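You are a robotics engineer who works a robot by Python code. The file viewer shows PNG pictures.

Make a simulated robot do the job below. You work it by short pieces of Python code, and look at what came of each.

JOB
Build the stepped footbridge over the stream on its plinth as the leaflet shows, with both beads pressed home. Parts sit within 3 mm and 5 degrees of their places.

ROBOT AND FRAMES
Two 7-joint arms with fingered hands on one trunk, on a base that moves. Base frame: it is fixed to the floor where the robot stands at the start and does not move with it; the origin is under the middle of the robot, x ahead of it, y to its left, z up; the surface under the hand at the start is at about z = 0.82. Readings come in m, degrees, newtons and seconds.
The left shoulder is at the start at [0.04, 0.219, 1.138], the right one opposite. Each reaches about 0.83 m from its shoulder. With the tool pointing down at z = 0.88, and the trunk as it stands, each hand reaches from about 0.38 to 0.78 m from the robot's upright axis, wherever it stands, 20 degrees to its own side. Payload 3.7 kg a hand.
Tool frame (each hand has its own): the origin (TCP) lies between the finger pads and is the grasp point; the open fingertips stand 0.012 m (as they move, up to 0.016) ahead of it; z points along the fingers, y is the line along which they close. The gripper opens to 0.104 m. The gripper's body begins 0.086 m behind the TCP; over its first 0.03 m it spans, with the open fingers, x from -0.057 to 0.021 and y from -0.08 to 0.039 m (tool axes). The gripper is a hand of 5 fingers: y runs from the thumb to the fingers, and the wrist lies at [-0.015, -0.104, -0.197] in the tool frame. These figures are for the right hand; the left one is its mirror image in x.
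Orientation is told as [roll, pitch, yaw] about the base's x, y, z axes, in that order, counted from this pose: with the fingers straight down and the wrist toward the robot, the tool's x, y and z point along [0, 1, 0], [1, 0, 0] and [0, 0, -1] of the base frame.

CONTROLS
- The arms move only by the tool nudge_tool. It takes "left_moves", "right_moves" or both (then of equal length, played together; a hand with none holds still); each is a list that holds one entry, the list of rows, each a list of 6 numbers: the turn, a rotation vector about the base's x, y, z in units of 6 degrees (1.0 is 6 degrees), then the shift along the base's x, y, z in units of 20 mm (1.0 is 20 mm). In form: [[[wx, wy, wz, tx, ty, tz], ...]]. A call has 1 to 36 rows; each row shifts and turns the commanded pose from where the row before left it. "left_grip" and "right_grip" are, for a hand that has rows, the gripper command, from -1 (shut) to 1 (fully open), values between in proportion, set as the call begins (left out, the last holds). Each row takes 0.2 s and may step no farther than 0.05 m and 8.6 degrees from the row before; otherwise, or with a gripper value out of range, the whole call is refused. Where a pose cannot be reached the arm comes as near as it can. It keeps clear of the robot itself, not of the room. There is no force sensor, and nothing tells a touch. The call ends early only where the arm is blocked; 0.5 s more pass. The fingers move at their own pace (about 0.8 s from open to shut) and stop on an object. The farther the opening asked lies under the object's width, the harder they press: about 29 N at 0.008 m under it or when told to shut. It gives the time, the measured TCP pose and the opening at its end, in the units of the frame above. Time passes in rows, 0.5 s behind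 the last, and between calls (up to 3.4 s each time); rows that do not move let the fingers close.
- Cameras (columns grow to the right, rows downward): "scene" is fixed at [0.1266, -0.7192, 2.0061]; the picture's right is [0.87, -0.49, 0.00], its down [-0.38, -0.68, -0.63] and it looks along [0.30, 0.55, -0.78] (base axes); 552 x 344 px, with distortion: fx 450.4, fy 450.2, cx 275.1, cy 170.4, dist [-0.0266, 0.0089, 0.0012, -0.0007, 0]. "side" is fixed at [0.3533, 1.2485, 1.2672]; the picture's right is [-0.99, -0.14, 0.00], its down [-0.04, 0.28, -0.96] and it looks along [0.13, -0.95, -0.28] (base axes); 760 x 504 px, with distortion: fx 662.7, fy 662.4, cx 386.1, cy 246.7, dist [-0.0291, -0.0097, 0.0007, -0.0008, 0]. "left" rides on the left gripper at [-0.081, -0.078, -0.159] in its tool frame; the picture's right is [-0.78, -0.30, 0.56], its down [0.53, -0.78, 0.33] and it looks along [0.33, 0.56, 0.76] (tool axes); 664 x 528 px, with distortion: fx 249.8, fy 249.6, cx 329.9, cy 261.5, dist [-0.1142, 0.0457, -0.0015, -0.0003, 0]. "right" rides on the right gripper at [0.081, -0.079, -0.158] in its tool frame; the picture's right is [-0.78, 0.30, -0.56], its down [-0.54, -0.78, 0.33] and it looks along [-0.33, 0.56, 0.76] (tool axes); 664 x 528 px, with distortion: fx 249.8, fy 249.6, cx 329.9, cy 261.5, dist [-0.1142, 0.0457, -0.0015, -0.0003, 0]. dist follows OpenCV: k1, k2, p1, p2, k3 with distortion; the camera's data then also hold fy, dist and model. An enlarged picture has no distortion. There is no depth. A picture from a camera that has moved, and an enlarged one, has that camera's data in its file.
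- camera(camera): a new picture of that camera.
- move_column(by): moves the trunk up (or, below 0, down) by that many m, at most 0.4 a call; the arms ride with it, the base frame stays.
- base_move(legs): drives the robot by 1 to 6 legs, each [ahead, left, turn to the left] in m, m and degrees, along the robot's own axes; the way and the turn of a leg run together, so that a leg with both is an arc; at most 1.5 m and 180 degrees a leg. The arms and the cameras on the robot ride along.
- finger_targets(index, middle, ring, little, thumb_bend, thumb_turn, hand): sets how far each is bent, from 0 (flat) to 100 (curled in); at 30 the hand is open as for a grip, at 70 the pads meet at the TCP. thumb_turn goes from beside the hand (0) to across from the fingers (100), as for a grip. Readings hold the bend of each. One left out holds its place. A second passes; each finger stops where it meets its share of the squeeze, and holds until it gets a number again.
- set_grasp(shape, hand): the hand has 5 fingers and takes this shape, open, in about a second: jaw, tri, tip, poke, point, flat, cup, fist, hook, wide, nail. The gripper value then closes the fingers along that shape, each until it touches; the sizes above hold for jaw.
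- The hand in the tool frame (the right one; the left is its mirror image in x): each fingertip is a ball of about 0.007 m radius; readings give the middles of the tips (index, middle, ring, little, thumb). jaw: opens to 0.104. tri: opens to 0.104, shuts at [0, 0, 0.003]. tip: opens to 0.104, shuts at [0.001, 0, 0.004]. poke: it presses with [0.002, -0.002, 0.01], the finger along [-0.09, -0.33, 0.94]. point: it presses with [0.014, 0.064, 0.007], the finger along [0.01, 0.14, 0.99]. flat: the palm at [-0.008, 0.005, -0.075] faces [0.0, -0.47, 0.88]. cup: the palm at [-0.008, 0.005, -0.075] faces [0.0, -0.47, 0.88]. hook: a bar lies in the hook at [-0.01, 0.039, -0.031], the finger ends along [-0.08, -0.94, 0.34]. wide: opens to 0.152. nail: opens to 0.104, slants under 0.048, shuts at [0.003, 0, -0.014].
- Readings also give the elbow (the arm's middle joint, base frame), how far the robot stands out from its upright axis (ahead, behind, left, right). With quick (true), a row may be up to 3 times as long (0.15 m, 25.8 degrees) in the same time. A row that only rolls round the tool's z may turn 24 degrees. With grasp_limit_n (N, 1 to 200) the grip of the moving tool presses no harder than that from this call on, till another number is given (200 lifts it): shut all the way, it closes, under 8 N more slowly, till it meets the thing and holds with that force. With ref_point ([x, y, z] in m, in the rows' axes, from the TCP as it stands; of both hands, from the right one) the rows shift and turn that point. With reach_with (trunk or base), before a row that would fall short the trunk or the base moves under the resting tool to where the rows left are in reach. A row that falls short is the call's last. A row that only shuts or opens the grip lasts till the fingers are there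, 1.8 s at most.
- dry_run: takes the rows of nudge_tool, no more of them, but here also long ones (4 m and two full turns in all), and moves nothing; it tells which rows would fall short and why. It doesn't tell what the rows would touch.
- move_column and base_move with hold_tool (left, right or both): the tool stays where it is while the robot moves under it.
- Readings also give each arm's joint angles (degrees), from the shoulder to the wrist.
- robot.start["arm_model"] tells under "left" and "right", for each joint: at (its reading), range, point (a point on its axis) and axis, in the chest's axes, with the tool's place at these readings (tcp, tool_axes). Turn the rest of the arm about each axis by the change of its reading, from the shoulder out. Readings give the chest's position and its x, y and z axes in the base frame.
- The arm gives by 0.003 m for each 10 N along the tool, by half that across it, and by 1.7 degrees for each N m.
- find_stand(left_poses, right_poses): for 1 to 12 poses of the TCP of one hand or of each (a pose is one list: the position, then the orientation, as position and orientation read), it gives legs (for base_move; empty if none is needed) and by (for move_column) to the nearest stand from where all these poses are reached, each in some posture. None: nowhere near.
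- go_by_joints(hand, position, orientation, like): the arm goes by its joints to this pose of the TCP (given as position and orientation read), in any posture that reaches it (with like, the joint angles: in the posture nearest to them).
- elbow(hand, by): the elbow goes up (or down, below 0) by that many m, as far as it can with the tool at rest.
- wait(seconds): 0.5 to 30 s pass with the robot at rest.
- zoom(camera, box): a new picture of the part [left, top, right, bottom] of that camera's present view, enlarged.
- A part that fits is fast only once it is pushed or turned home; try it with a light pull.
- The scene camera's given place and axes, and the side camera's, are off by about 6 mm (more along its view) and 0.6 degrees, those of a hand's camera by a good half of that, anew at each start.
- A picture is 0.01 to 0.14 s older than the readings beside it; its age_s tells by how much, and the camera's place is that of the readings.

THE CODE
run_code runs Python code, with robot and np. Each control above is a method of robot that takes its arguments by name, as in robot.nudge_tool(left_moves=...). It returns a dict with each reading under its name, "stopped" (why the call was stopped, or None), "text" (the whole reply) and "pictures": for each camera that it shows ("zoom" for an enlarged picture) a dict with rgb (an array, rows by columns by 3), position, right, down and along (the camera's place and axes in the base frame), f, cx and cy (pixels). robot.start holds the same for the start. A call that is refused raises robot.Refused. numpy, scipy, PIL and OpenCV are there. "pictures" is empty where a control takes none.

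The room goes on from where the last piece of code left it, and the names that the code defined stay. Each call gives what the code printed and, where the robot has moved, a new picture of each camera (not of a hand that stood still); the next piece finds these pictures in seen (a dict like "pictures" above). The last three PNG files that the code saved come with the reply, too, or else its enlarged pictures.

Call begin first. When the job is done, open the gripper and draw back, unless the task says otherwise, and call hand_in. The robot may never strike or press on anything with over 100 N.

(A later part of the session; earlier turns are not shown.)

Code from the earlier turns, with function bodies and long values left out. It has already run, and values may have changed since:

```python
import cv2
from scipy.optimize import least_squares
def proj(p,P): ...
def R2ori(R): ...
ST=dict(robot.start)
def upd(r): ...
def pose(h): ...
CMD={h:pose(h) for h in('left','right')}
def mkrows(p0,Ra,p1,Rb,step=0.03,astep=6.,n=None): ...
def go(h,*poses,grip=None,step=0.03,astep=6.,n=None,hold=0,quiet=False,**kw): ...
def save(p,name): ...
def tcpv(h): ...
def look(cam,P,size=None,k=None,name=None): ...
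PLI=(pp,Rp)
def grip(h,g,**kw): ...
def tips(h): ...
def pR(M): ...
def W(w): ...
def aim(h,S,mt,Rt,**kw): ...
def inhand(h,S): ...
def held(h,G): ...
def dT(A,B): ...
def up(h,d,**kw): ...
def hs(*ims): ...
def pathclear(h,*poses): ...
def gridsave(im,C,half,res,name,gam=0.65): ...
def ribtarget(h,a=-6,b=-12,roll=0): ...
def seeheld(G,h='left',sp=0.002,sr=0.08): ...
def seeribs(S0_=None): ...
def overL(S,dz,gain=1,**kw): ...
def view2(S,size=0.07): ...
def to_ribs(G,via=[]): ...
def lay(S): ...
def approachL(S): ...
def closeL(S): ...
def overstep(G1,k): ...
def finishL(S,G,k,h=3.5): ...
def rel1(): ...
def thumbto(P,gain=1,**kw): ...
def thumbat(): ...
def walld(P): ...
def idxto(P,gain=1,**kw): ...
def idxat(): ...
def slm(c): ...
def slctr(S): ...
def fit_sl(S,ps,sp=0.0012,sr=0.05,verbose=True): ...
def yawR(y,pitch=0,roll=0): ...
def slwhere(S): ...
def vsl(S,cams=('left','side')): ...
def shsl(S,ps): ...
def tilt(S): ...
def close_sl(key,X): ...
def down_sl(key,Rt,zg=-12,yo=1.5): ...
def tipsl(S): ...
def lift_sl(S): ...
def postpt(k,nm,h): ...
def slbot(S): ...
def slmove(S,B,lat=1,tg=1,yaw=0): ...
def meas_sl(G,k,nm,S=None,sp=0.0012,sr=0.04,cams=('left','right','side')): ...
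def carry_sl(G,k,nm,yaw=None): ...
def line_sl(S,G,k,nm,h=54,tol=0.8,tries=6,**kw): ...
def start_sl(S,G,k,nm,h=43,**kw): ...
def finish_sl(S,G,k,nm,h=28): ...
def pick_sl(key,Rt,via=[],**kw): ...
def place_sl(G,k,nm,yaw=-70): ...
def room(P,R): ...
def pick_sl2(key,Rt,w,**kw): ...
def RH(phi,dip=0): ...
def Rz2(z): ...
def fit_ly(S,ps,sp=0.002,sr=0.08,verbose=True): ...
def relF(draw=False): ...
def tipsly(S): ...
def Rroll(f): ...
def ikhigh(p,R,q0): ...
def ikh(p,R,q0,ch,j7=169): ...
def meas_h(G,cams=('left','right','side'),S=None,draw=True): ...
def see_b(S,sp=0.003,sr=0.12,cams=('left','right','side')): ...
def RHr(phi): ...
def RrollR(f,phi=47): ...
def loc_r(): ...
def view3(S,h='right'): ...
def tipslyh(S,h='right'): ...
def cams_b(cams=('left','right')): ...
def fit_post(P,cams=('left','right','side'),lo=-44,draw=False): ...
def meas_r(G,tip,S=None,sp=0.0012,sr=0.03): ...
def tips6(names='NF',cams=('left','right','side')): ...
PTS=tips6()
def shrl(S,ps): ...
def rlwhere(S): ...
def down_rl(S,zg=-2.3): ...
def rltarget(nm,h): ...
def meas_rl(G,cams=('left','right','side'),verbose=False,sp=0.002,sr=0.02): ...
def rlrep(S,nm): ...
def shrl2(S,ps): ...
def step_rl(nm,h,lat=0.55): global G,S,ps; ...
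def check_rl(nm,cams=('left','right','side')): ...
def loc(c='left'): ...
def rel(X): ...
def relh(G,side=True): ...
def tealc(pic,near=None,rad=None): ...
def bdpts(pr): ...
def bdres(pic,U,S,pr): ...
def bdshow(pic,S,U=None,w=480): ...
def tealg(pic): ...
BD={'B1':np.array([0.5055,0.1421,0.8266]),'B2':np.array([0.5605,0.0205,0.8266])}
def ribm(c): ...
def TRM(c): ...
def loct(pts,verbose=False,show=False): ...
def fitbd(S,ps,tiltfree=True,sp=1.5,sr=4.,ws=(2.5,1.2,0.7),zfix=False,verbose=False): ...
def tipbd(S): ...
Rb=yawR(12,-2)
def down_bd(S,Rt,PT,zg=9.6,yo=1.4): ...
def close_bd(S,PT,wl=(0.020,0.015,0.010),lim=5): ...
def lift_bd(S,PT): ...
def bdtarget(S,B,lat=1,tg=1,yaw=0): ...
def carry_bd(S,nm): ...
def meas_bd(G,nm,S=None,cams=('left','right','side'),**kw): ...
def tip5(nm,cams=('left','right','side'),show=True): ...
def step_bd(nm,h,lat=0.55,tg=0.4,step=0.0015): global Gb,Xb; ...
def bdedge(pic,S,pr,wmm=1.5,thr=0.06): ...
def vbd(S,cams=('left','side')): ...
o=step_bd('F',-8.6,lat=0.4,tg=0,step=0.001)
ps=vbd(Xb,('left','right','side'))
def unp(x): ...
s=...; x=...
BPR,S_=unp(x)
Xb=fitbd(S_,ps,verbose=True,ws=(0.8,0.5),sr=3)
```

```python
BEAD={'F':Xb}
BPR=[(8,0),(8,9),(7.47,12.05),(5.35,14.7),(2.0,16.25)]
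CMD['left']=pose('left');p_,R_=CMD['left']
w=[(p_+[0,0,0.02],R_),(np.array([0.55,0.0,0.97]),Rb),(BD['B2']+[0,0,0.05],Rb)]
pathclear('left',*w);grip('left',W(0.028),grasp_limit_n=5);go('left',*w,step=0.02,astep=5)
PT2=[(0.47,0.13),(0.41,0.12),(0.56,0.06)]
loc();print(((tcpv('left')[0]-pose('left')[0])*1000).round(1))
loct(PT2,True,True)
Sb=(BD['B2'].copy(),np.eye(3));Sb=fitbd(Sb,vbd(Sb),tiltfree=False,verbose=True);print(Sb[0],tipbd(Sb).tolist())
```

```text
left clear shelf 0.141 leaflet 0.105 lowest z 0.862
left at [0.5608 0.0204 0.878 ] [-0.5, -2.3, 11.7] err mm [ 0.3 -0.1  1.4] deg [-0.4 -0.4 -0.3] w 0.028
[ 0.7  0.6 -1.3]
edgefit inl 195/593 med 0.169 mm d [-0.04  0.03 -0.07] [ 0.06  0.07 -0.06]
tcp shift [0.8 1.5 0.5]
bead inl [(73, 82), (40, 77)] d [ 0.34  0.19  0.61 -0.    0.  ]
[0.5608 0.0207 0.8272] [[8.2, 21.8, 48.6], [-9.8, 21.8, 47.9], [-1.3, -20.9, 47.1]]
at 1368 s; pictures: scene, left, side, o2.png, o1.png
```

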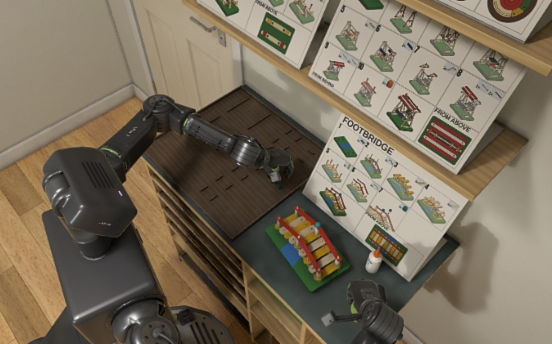

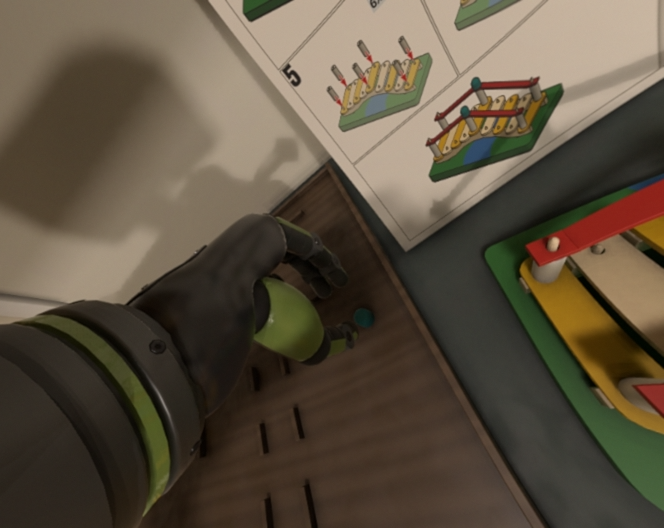

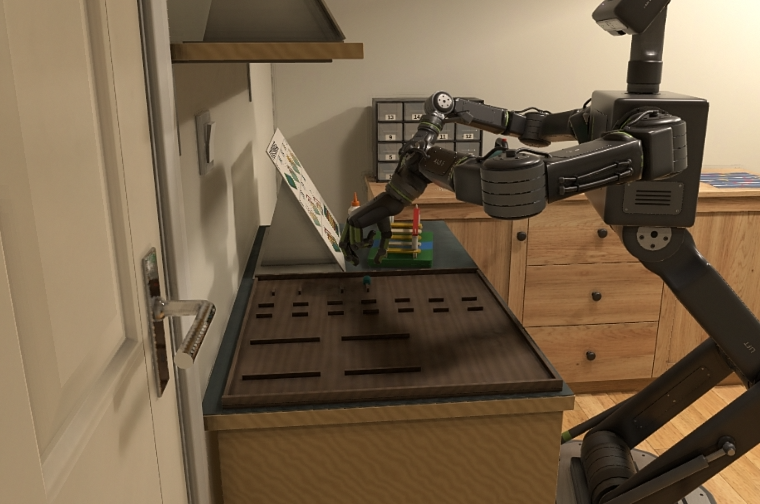

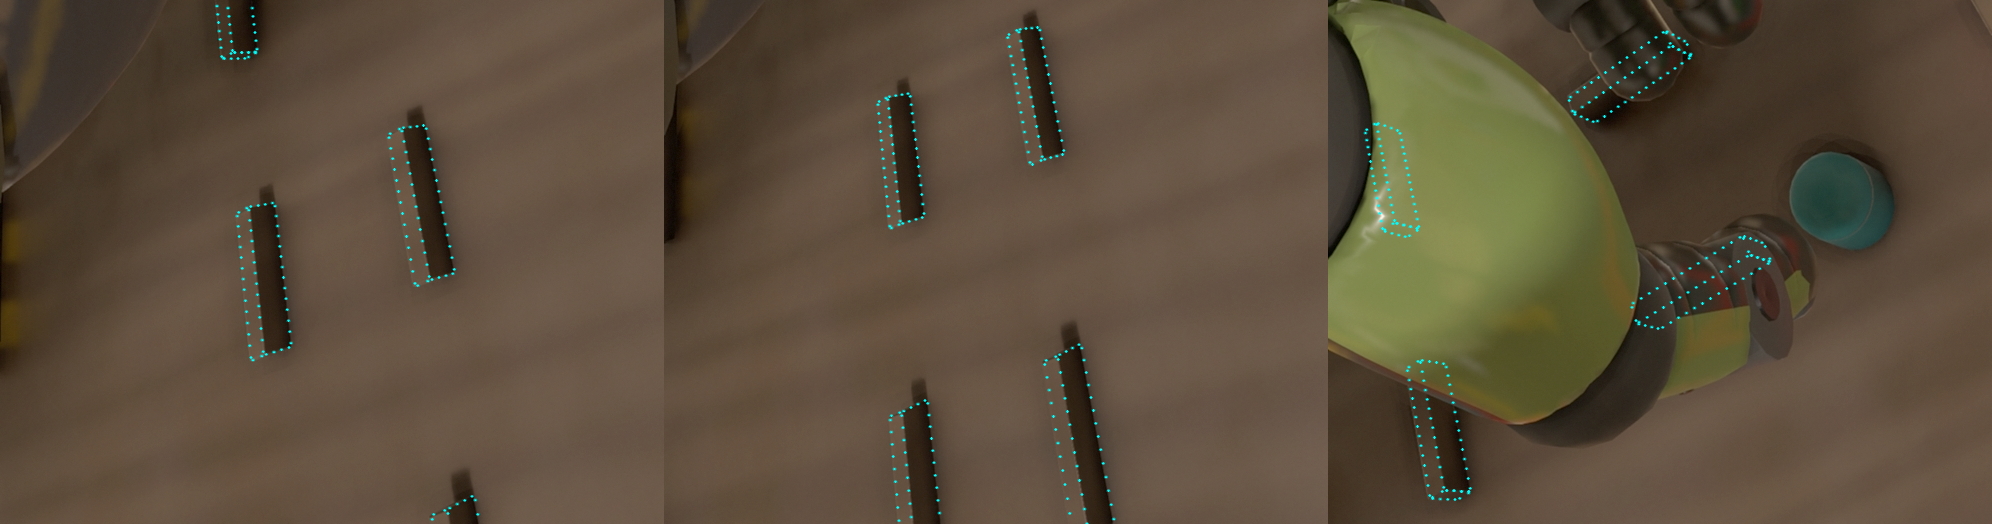

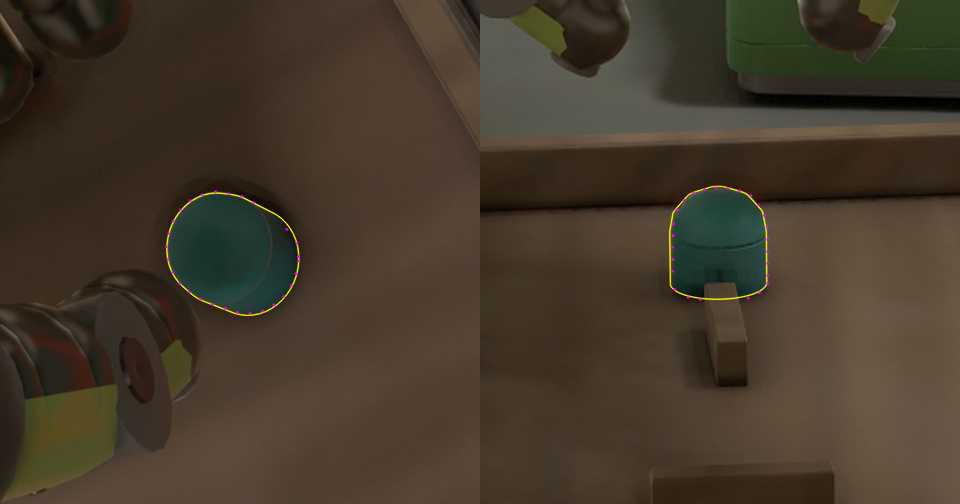

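```python
PT2=[(0.47,0.13),(0.41,0.12),(0.53,0.12)]
Xb=down_bd(Sb,Rb,PT2,zg=9.6)
q=look('side',Xb[0]+[0,0,0.008],k=12);im=np.clip(255*(q['rgb']/255.)**0.6,0,255).astype(np.uint8);p_,R_=tcpv('left')
for t in (p_+tips('left')@R_.T)[[0,1,4]]:
    u=proj(q,t);cv2.circle(im,(int(u[0]*4),int(u[1]*4)),int(4*0.007*q['f']/np.linalg.norm(t-q['position'])),(0,255,255),1,cv2.LINE_AA,2)
save(im,'o2.png')
```

```text
[[10.2, 19.6, 25.6], [-7.8, 19.6, 25.1], [0.7, -23.1, 24.5]]
[[9.7, 19.9, 15.2], [-8.3, 19.9, 14.6], [0.2, -22.8, 13.8]]
[[8.4, 19.8, 10.6], [-9.6, 19.8, 10.2], [-1.1, -22.9, 9.7]]
[[9.9, 20.2, 9.9], [-8.0, 20.2, 9.3], [0.4, -22.5, 8.7]]
at 1371 s; pictures: scene, left, side, o1.png, o2.png
```

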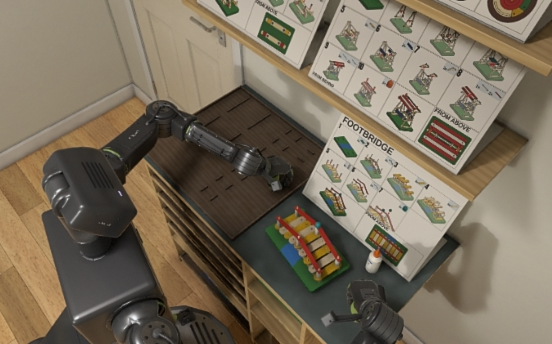

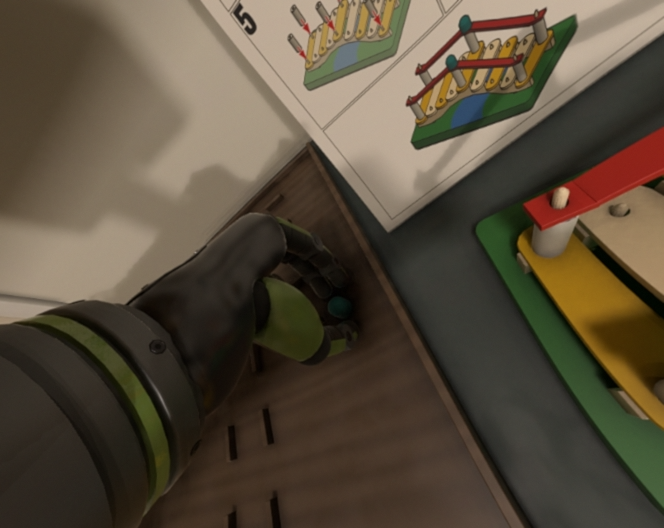

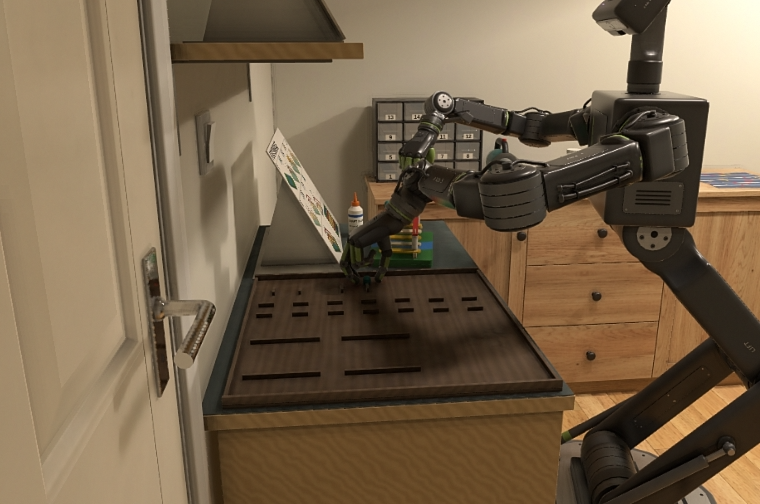

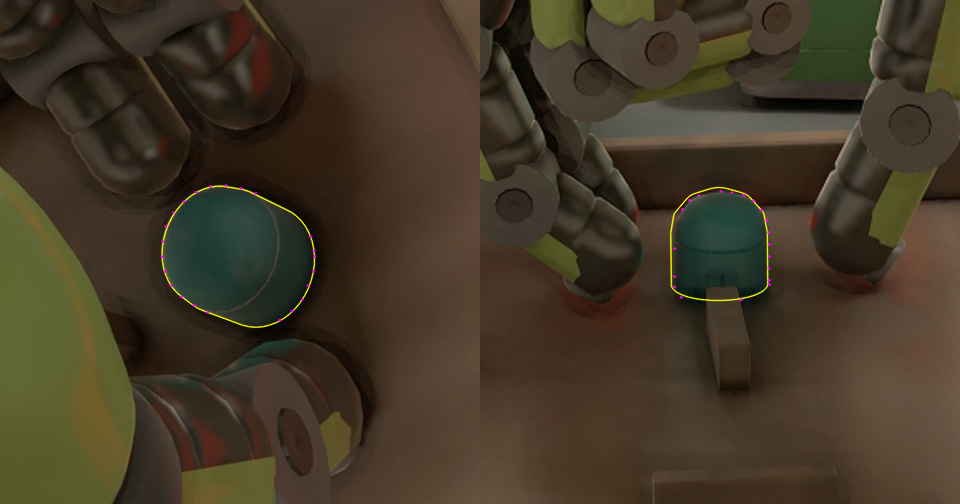

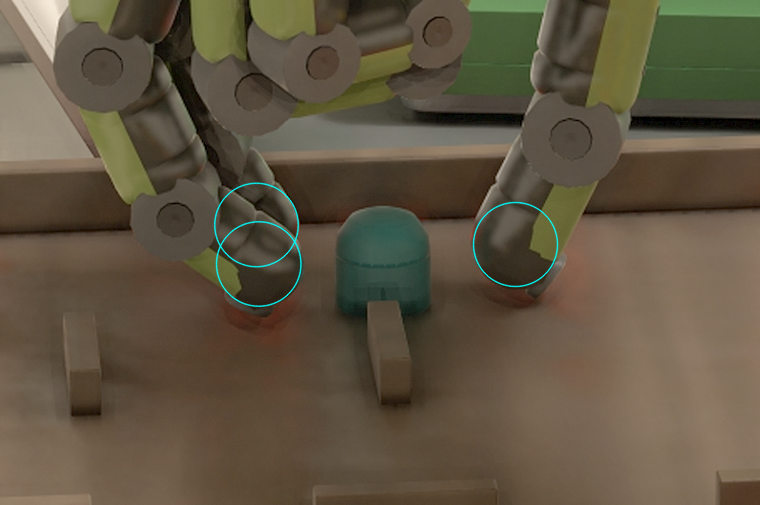

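```python
Xb=close_bd(Xb,PT2)
tp=tipbd(Xb)
if tp[:,2].max()<11.6 and np.abs(tilt(Xb)).max()<8:
    Xb,Gb=lift_bd(Xb,PT2)
    upd(robot.wait(seconds=4));loct(PT2);Xb=held('left',Gb);Xb=fitbd(Xb,vbd(Xb),verbose=True);print(ST['left_gripper_width'],tipbd(Xb).tolist(),tilt(Xb),dT(Gb,inhand('left',Xb)))
```

```text
bead inl [(58, 65), (17, 46)] d [ 0.29 -0.33 -0.29 -2.93  1.94]
0.02 0.0202 [[9.4, 16.1, 10.0], [-8.6, 16.4, 10.4], [-0.4, -18.6, 9.5]] [0.561  0.0199 0.8274] [1.9 2.9]
bead inl [(40, 47), (25, 39)] d [ 1.25  0.18 -0.16  1.46  0.12]
0.015 0.0118 [[9.5, 12.2, 9.6], [-8.4, 10.4, 9.4], [-0.2, -13.5, 9.3]] [0.5623 0.0203 0.8272] [2.1 1.5]
bead inl [(29, 40), (26, 39)] d [-0.76  0.1  -0.05 -0.57 -1.05]
0.01 0.0115 [[8.2, 11.3, 9.4], [-8.4, 12.1, 9.0], [-0.3, -12.9, 9.0]] [0.5616 0.0203 0.8272] [1. 2.]
bead inl [(41, 45), (39, 56)] d [ 1.01  0.22 -0.4  -0.6   2.72]
lifted 0.011 [[7.8, 8.3, 9.8], [-9.2, 10.8, 10.2], [-0.1, -12.2, 10.3]] [0.5611 0.0206 0.8437] [3.8 2.6]
bead inl [(38, 46), (37, 57)] d [-0.43 -0.45 -0.89 -0.32  0.31]
0.0091 [[9.3, 9.4, 9.9], [-9.6, 11.4, 11.1], [0.0, -13.0, 10.1]] [4.1 3. ] (array([-0.4, -0.4, -0.9]), array([-0.3,  0.3, -0. ]))
at 1382 s; pictures: scene, left, side, o1.png
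```

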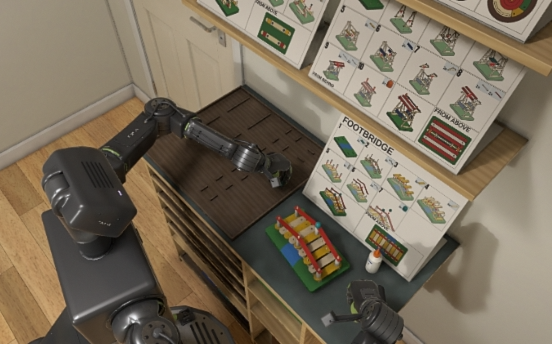

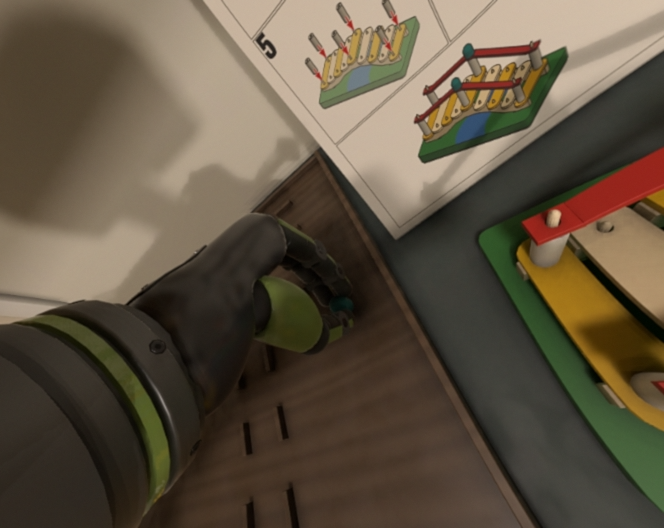

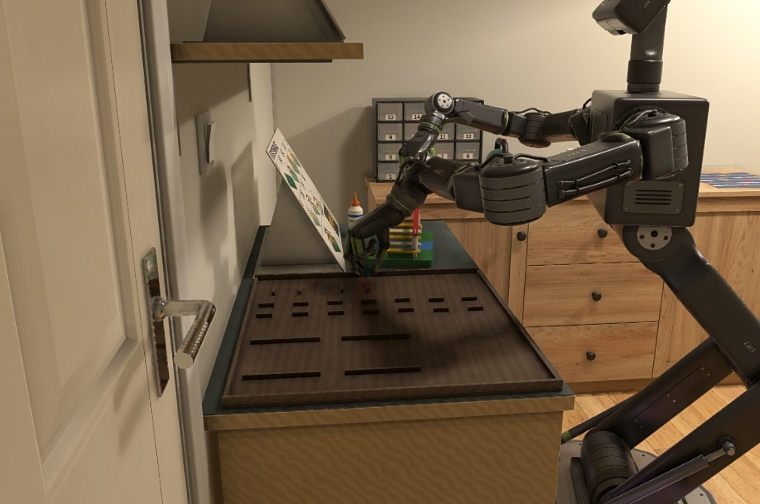

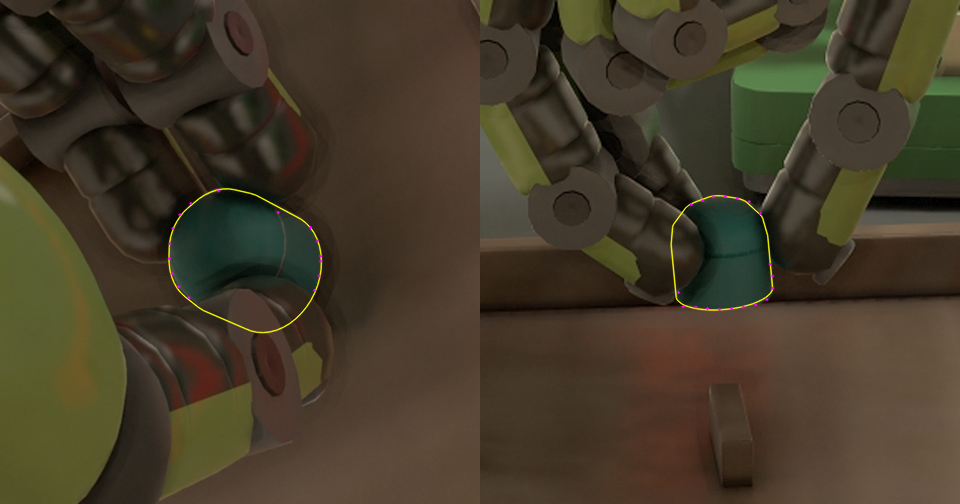

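```python
Gb=inhand('left',Xb);ims=[]
for i in range(3):
    upd(robot.wait(seconds=2.0));loct(PT2);Xb=held('left',Gb);ps=vbd(Xb);Xb=fitbd(Xb,ps,verbose=True,ws=(1.5,0.7));print(ST['left_gripper_width'],tipbd(Xb).tolist(),tilt(Xb),dT(Gb,inhand('left',Xb)))
    ims.append(bdshow(ps[1],Xb))
    if tipbd(Xb)[:,2].mean()>11.3: break
save(hs(*ims),'o2.png')
```

```text
bead inl [(39, 47), (47, 56)] d [ 0.02 -0.01  0.14  0.03 -1.65]
0.0119 [[8.5, 10.6, 10.9], [-9.6, 11.1, 11.0], [-0.0, -13.2, 9.9]] [2.4 2.9] (array([ 0.2, -0. ,  0.1]), array([ 0. , -1.7, -0.1]))
bead inl [(46, 51), (50, 60)] d [-0.38 -0.34 -0.23  2.06 -1.43]
0.0085 [[8.3, 11.2, 10.0], [-9.6, 11.6, 11.4], [0.0, -12.8, 10.3]] [2.7 0.9] (array([-0.2, -0. , -0.3]), array([ 2.1, -1.4,  0.1]))
bead inl [(35, 47), (36, 54)] d [-0.59 -0.08 -1.18 -0.48 -0.77]
0.0067 [[8.5, 11.2, 11.3], [-9.8, 11.5, 10.5], [-0.3, -13.2, 12.3]] [3.3 3.5] (array([-0.4, -0.1, -1.2]), array([-0.5, -0.8, -0.1]))
at 1388 s; pictures: scene, side, o1.png, o2.png
```

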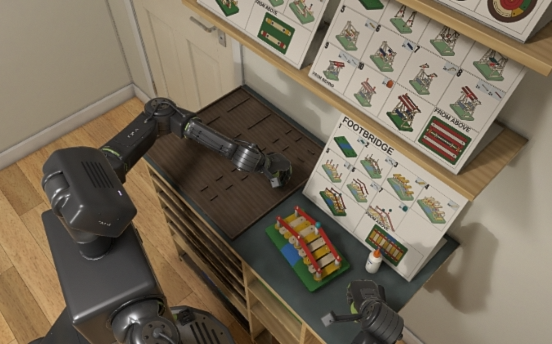

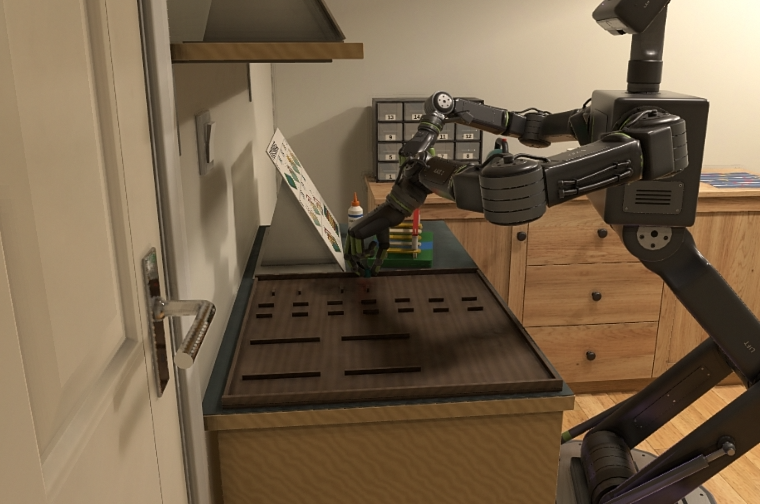

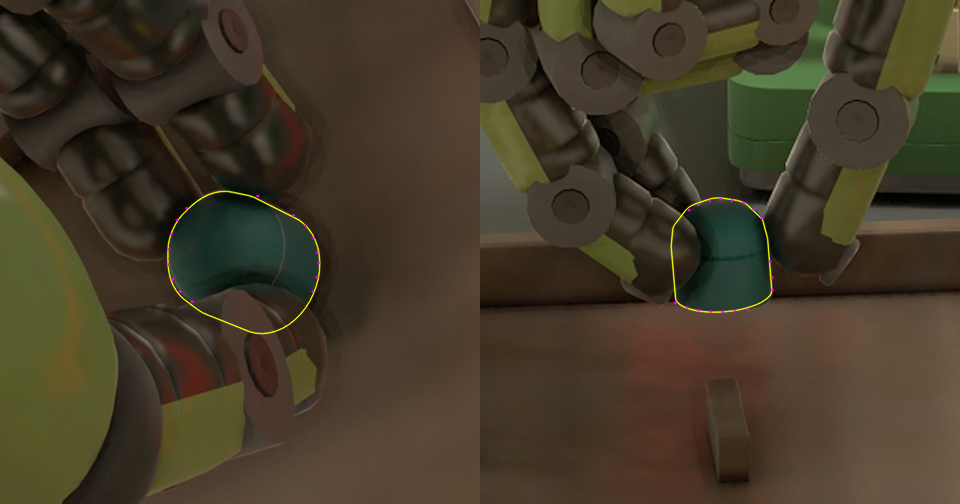

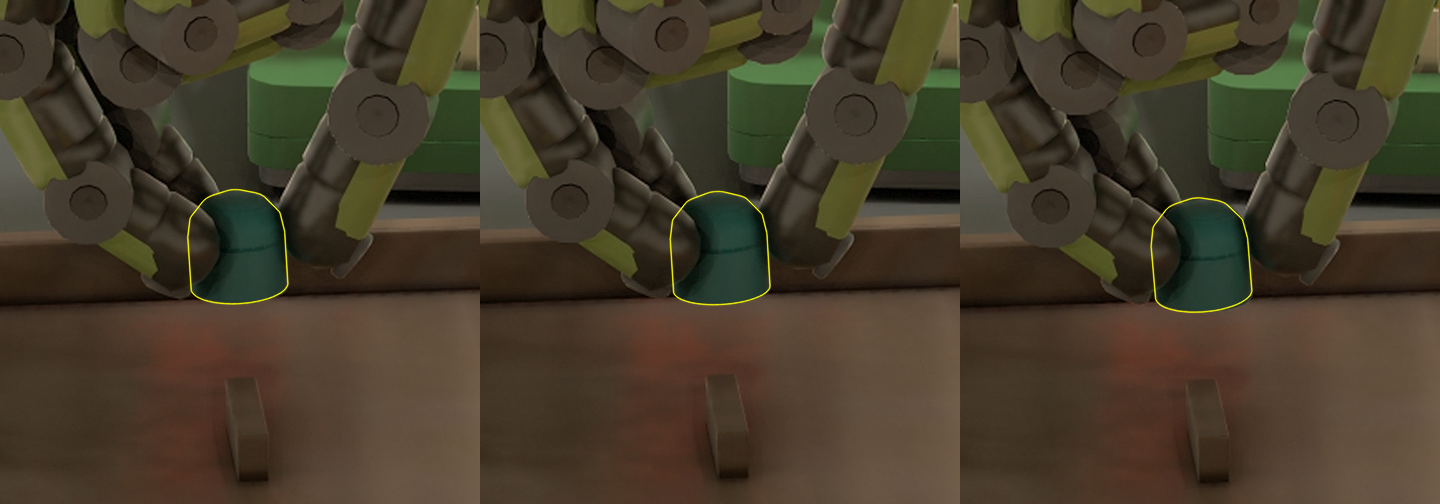

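```python
dz=Xb[0][2]-0.8274;print(dz)
up('left',-dz+0.0003,step=0.006,quiet=True)
grip('left',W(0.028),grasp_limit_n=3);upd(robot.wait(seconds=0.6))
loct(PT2);Sb=(np.r_[Xb[0][:2],0.827],np.eye(3));Sb=fitbd(Sb,vbd(Sb),verbose=True);print(Sb[0],tilt(Sb),tipbd(Sb).tolist())
```

```text
0.014558419414165247
bead inl [(70, 73), (18, 61)] d [ 1.15  0.66  0.43 -0.01 -1.04]
[0.5615 0.0206 0.8274] [-1.  0.] [[7.7, 20.3, 11.0], [-9.2, 19.3, 11.7], [-0.2, -23.5, 11.5]]
at 1391 s; pictures: scene, left, side, o1.png
```

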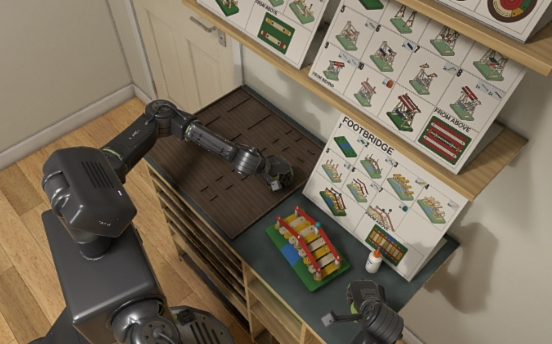

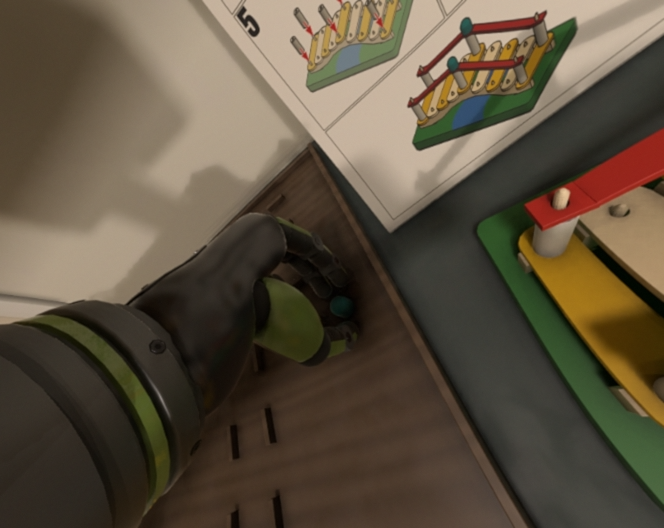

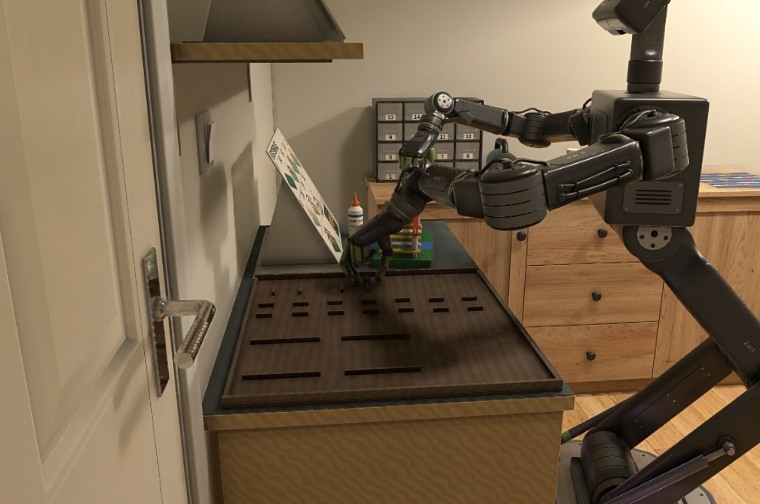

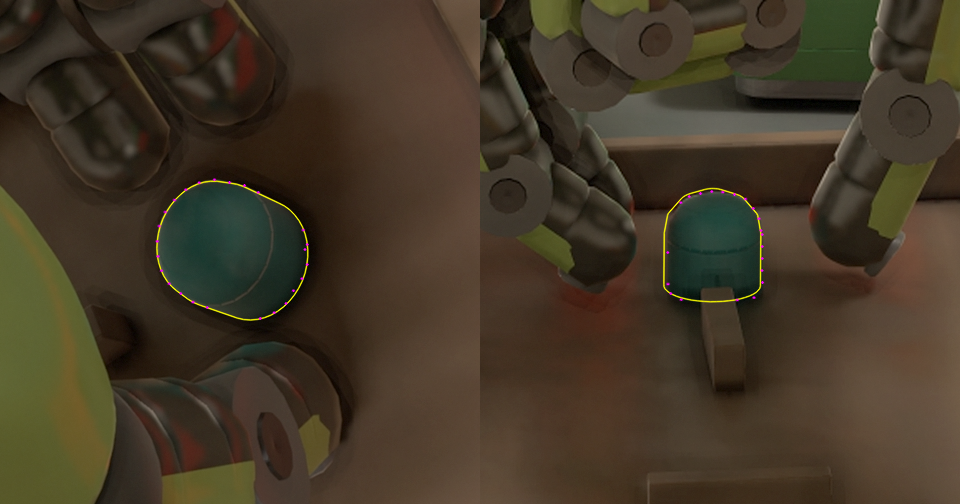

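```python
off=-1.4*Rb[:,1]*[1,1,0];Xb=(Sb[0],np.eye(3))
for i in range(3):
    aim('left',Xb,off+[0,0,8.5],Rb,gain=0.7,quiet=True,step=0.002)
    loct(PT2);Xb=fitbd(Xb,vbd(Xb),tiltfree=False,ws=(1.5,0.7));tp=tipbd(Xb);m=(tp[:2].mean(0)+tp[2])/2;print(tp.tolist(),Xb[0])
    if abs(m[0])<0.9 and abs(m[1]+1.4)<1.0 and m[2]<9.2: break
Xb=close_bd(Xb,PT2,wl=(0.021,0.016),lim=3)
for i in range(2):
    upd(robot.wait(seconds=1.5));loct(PT2);Xb=fitbd(Xb,vbd(Xb),ws=(1.5,0.7));print(ST['left_gripper_width'],tipbd(Xb).tolist(),tilt(Xb),ST['left_bend'])
```

```text
[[7.8, 19.8, 9.7], [-9.1, 18.8, 10.5], [-0.1, -24.0, 10.1]] [0.5614 0.0203 0.827 ]
[[7.2, 20.3, 8.9], [-9.7, 19.3, 9.7], [-0.7, -23.5, 9.3]] [0.5613 0.0204 0.8271]
[[8.8, 20.9, 10.7], [-8.1, 19.9, 11.3], [0.1, -22.5, 10.3]] [0.5611 0.0202 0.827 ]
bead inl [(58, 68), (18, 54)] d [ 0.26  0.03  0.46 -1.44  2.16]
0.021 0.0199 [[8.2, 16.3, 9.9], [-8.4, 16.9, 8.8], [0.2, -17.6, 9.0]] [0.5611 0.02   0.8275] [2.2 1.4]
bead inl [(52, 56), (48, 56)] d [ 0.68  0.46 -0.47 -0.64 -2.43]
0.016 0.015 [[8.7, 14.2, 9.1], [-8.8, 14.1, 9.6], [-0.2, -15.3, 8.6]] [0.5621 0.0204 0.827 ] [-0.3  2.1]
0.016 [[8.5, 14.1, 8.7], [-9.0, 14.0, 9.1], [-0.1, -18.3, 8.5]] [-0.4  1.9] [63.0, 64.0, 95.0, 96.0, 64.0, 100.0]
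0.0161 [[9.0, 13.7, 9.7], [-8.5, 13.6, 10.0], [0.5, -17.0, 9.5]] [-0.9  4.1] [63.0, 64.0, 95.0, 96.0, 64.0, 100.0]
at 1399 s; pictures: scene, left, side, o1.png
```

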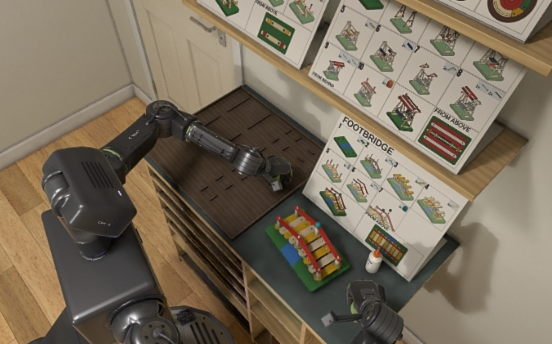

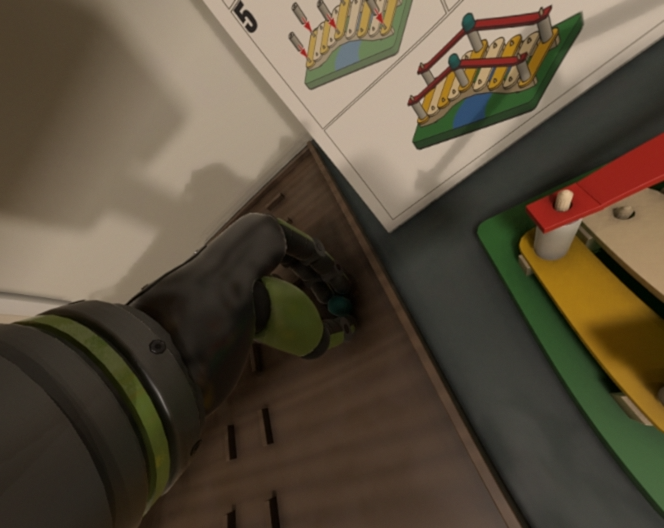

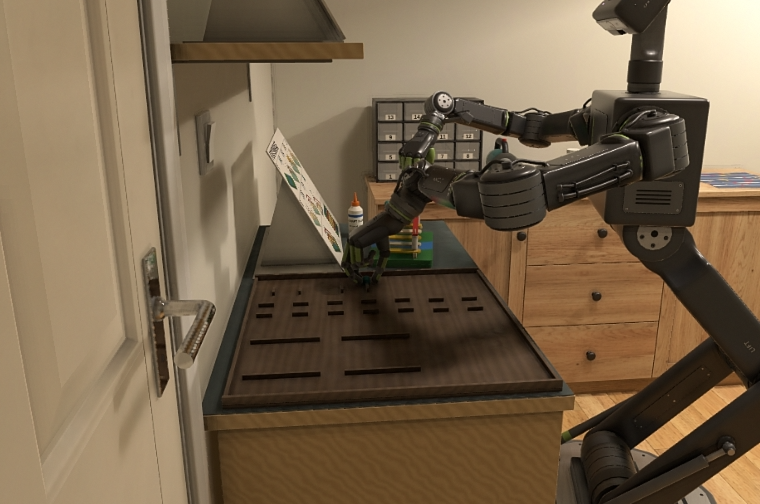

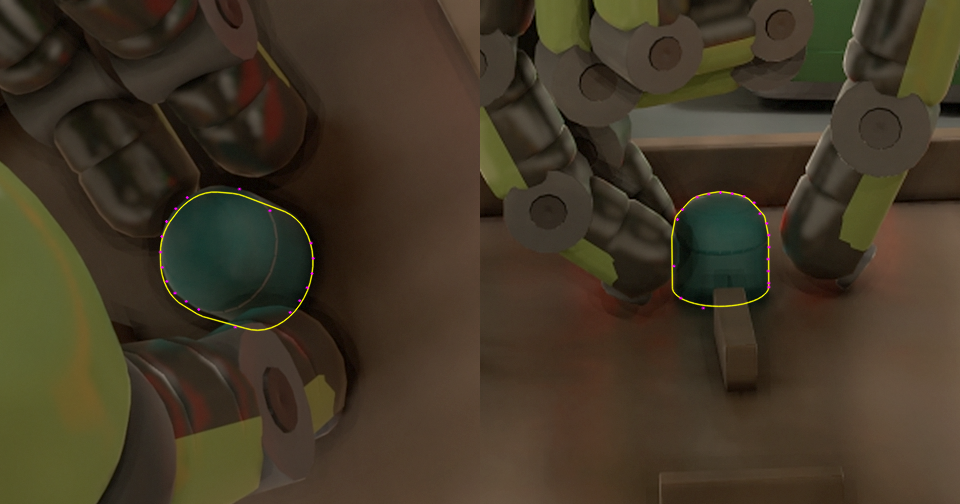

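```python
Xb=(Xb[0],np.eye(3))
Xb=close_bd(Xb,PT2,wl=(0.012,),lim=3)
for i in range(3):
    upd(robot.wait(seconds=1.2));loct(PT2);Xb=fitbd(Xb,vbd(Xb),ws=(1.5,0.7),sr=2);print(ST['left_gripper_width'],tipbd(Xb).tolist(),tilt(Xb),ST['left_bend'],(tips('left')[[0,1,4]]*1000).round(1).tolist())
```

```text
bead inl [(28, 36), (34, 40)] d [ 0.38  0.84 -0.24 -0.38 -0.39]
0.012 0.0109 [[9.7, 9.5, 9.1], [-8.0, 12.9, 9.0], [1.0, -14.6, 8.5]] [0.5625 0.0213 0.827 ] [-0.4  0.4]
0.0108 [[9.8, 9.3, 9.9], [-7.9, 12.7, 9.7], [1.1, -14.8, 9.2]] [0.1 1.2] [66.0, 65.0, 96.0, 97.0, 66.0, 100.0] [[-8.8, 10.9, 3.4], [8.9, 14.3, 3.6], [-0.1, -13.2, 3.2]]
0.0108 [[9.4, 9.5, 9.0], [-8.3, 12.9, 9.0], [0.7, -14.6, 8.4]] [0.1 1.2] [66.0, 65.0, 96.0, 97.0, 66.0, 100.0] [[-8.8, 10.9, 3.4], [8.9, 14.3, 3.6], [-0.1, -13.2, 3.2]]
0.0108 [[9.3, 9.6, 9.0], [-8.4, 13.0, 8.9], [0.6, -14.5, 8.3]] [0.5 1.5] [66.0, 65.0, 96.0, 97.0, 66.0, 100.0] [[-8.8, 10.9, 3.4], [8.9, 14.3, 3.6], [-0.1, -13.2, 3.2]]
at 1404 s; pictures: scene, left, side, o1.png
```

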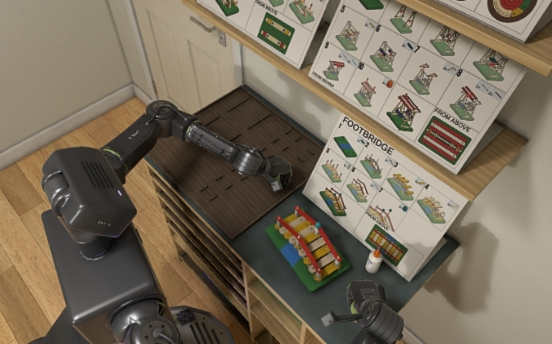

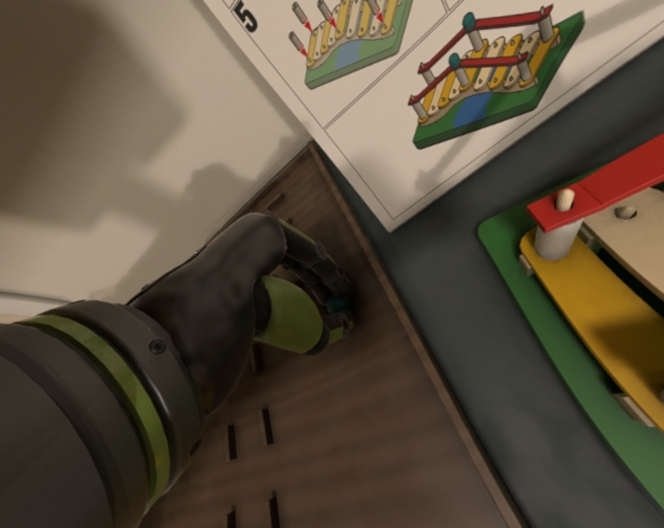

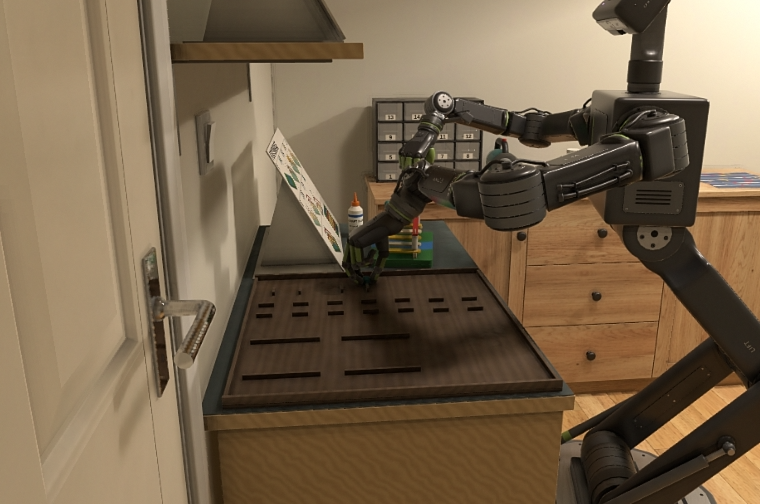

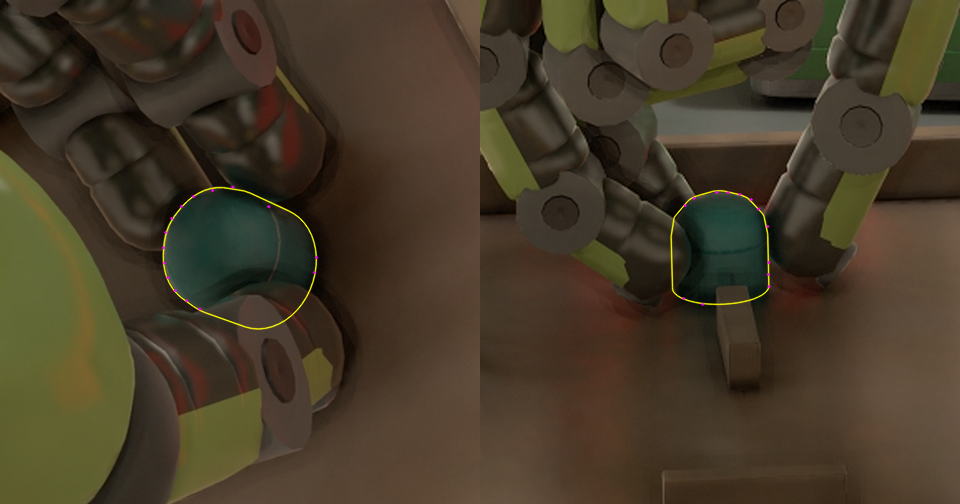

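```python
G0=inhand('left',Xb);up('left',0.012,step=0.003,quiet=True);ims=[]
for i in range(3):
    upd(robot.wait(seconds=2.0));loct(PT2);Xb=held('left',G0);ps=vbd(Xb);Xb=fitbd(Xb,ps,ws=(2.5,1.2,0.7),sr=2,verbose=True);print(ST['left_gripper_width'],Xb[0],tipbd(Xb).tolist(),tilt(Xb),(tips('left')[[0,1,4]]*1000).round(1).tolist());ims.append(bdshow(ps[1],Xb))
save(hs(*ims),'o2.png')
```

```text
bead inl [(51, 56), (19, 44)] d [-0.22  0.64 -1.19 -1.06 -0.51]
0.0099 [0.5619 0.02   0.8375] [[9.8, 9.7, 10.1], [-7.9, 13.1, 10.0], [0.7, -14.9, 9.8]] [0.1 2.9] [[-8.8, 10.9, 3.4], [8.9, 14.3, 3.6], [0.3, -13.7, 2.9]]
bead inl [(27, 52), (23, 57)] d [-0.8   0.52 -0.84 -1.31 -0.38]
0.0099 [0.5614 0.02   0.8377] [[9.7, 10.3, 9.8], [-8.0, 13.7, 9.6], [0.6, -14.3, 9.5]] [0.3 3.2] [[-8.8, 10.9, 3.4], [8.9, 14.3, 3.6], [0.3, -13.7, 2.9]]
bead inl [(45, 52), (19, 49)] d [-0.31  0.67 -1.24 -0.78  1.5 ]
0.0099 [0.5615 0.0201 0.8375] [[9.9, 10.0, 10.2], [-7.8, 13.4, 10.0], [0.8, -14.6, 9.9]] [2.1 2.7] [[-8.8, 10.9, 3.4], [8.9, 14.3, 3.6], [0.3, -13.7, 2.9]]
at 1411 s; pictures: scene, left, side, o1.png, o2.png
```

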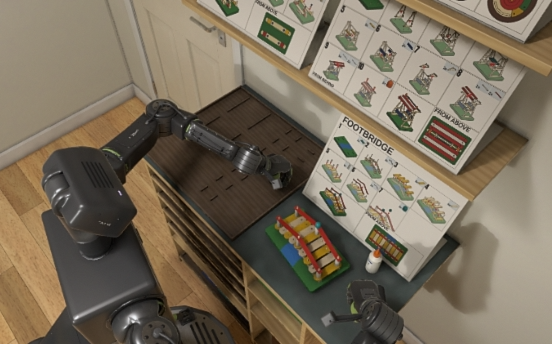

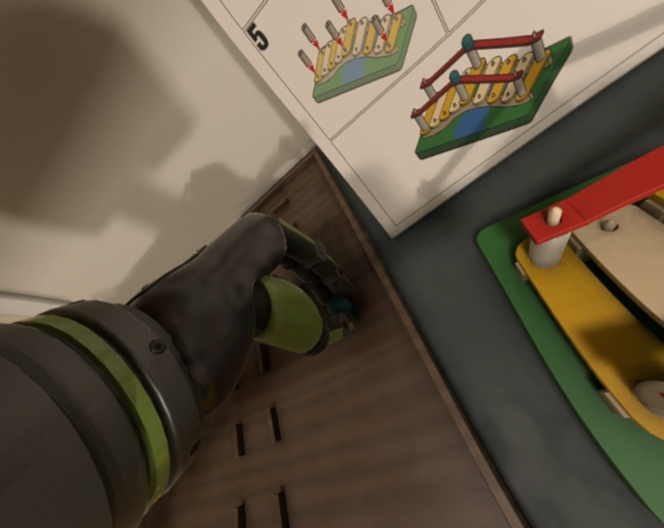

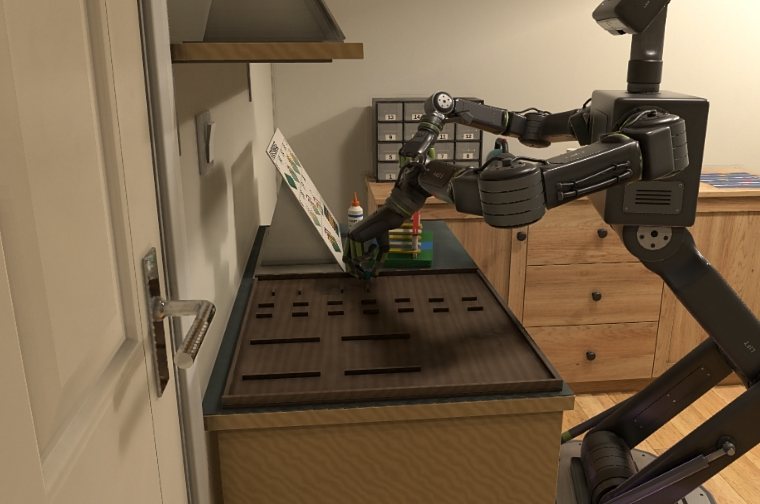

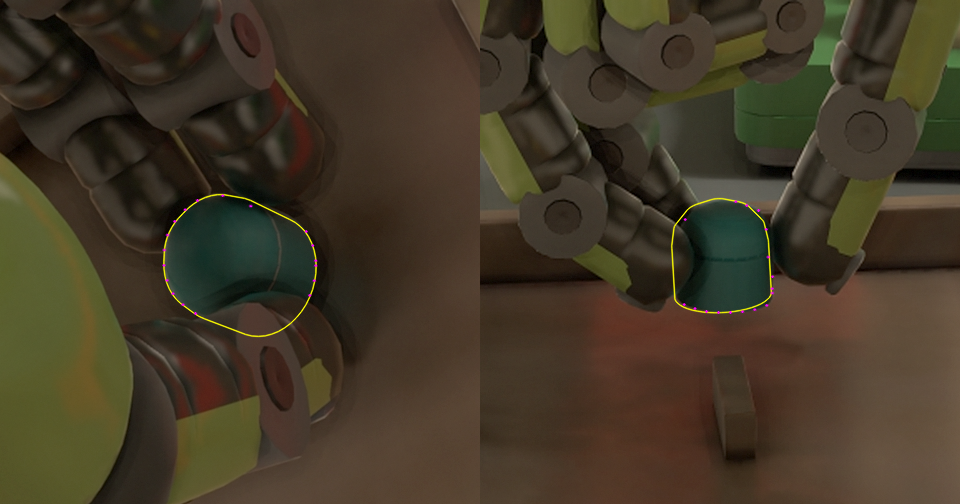

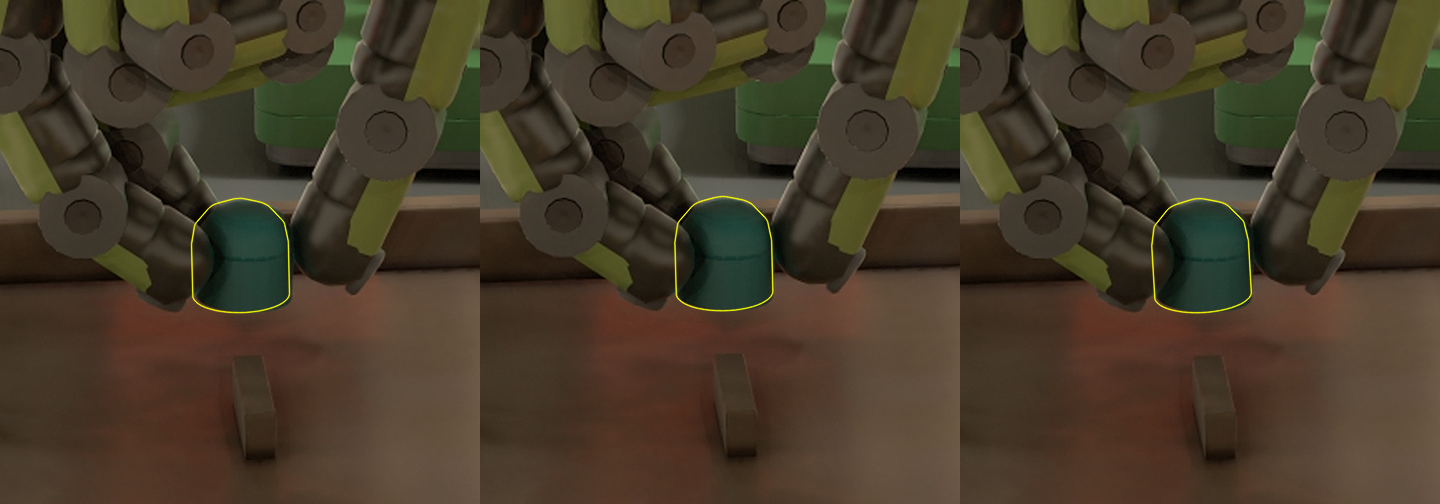

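```python
def carry_bd2(S,nm):
    G=inhand('left',S);t=bdtarget(S,PTS[5,nm]+[0,0,0.016],tg=0.6,yaw=4-R2ori(tcpv('left')[1])[2]);tg=pR(t@np.linalg.inv(G));p,R=CMD['left']
    w=[(np.r_[p[:2],0.89],R),(np.r_[0.51,0.0,0.96],tg[1]),(np.r_[tg[0][0],-0.08,0.975],tg[1]),(np.r_[tg[0][:2],0.975],tg[1]),tg]
    c=pathclear('left',*w);r=robot.dry_run(left_moves=[sum([mkrows(*a,*b,step=0.08,astep=15) for a,b in zip([CMD['left']]+w[:-1],w)],[])])
    if 'every row' not in r['text'] or min(c[:2])<0.015: print(r['text']);raise RuntimeError('path')
    go('left',*w,step=0.012,astep=3);return G
Gb=carry_bd2(Xb,'N')
Xb,Gb,o=meas_bd(Gb,'N',sr=2.5);t_=tip5('N')
```

```text
left clear shelf 0.174 leaflet 0.097 lowest z 0.834
left at [ 0.4844 -0.2179  0.9674] [0.5, -3.5, 3.7] err mm [-0.6 -1.4  1.2] deg [-0.5 -0.1 -0.3] w 0.0099
bead inl [(43, 61), (36, 58), (55, 67)] d [-0.6  -1.07  1.62  3.67 -3.93]
bottom - tip [ 0.75  0.5  17.21] tilt [-3.  -2.1] tips [[9.5, 9.8, 8.7], [-8.2, 13.2, 8.9], [0.4, -14.8, 7.8]] 0.0099
edgefit inl 68/78 med 0.090 mm d [0.14 0.2  0.  ] [0. 0. 0.]
tip N [ -0.36 -31.52  94.5 ]
at 1418 s; pictures: scene, left, side, o1.png, o2.png
```

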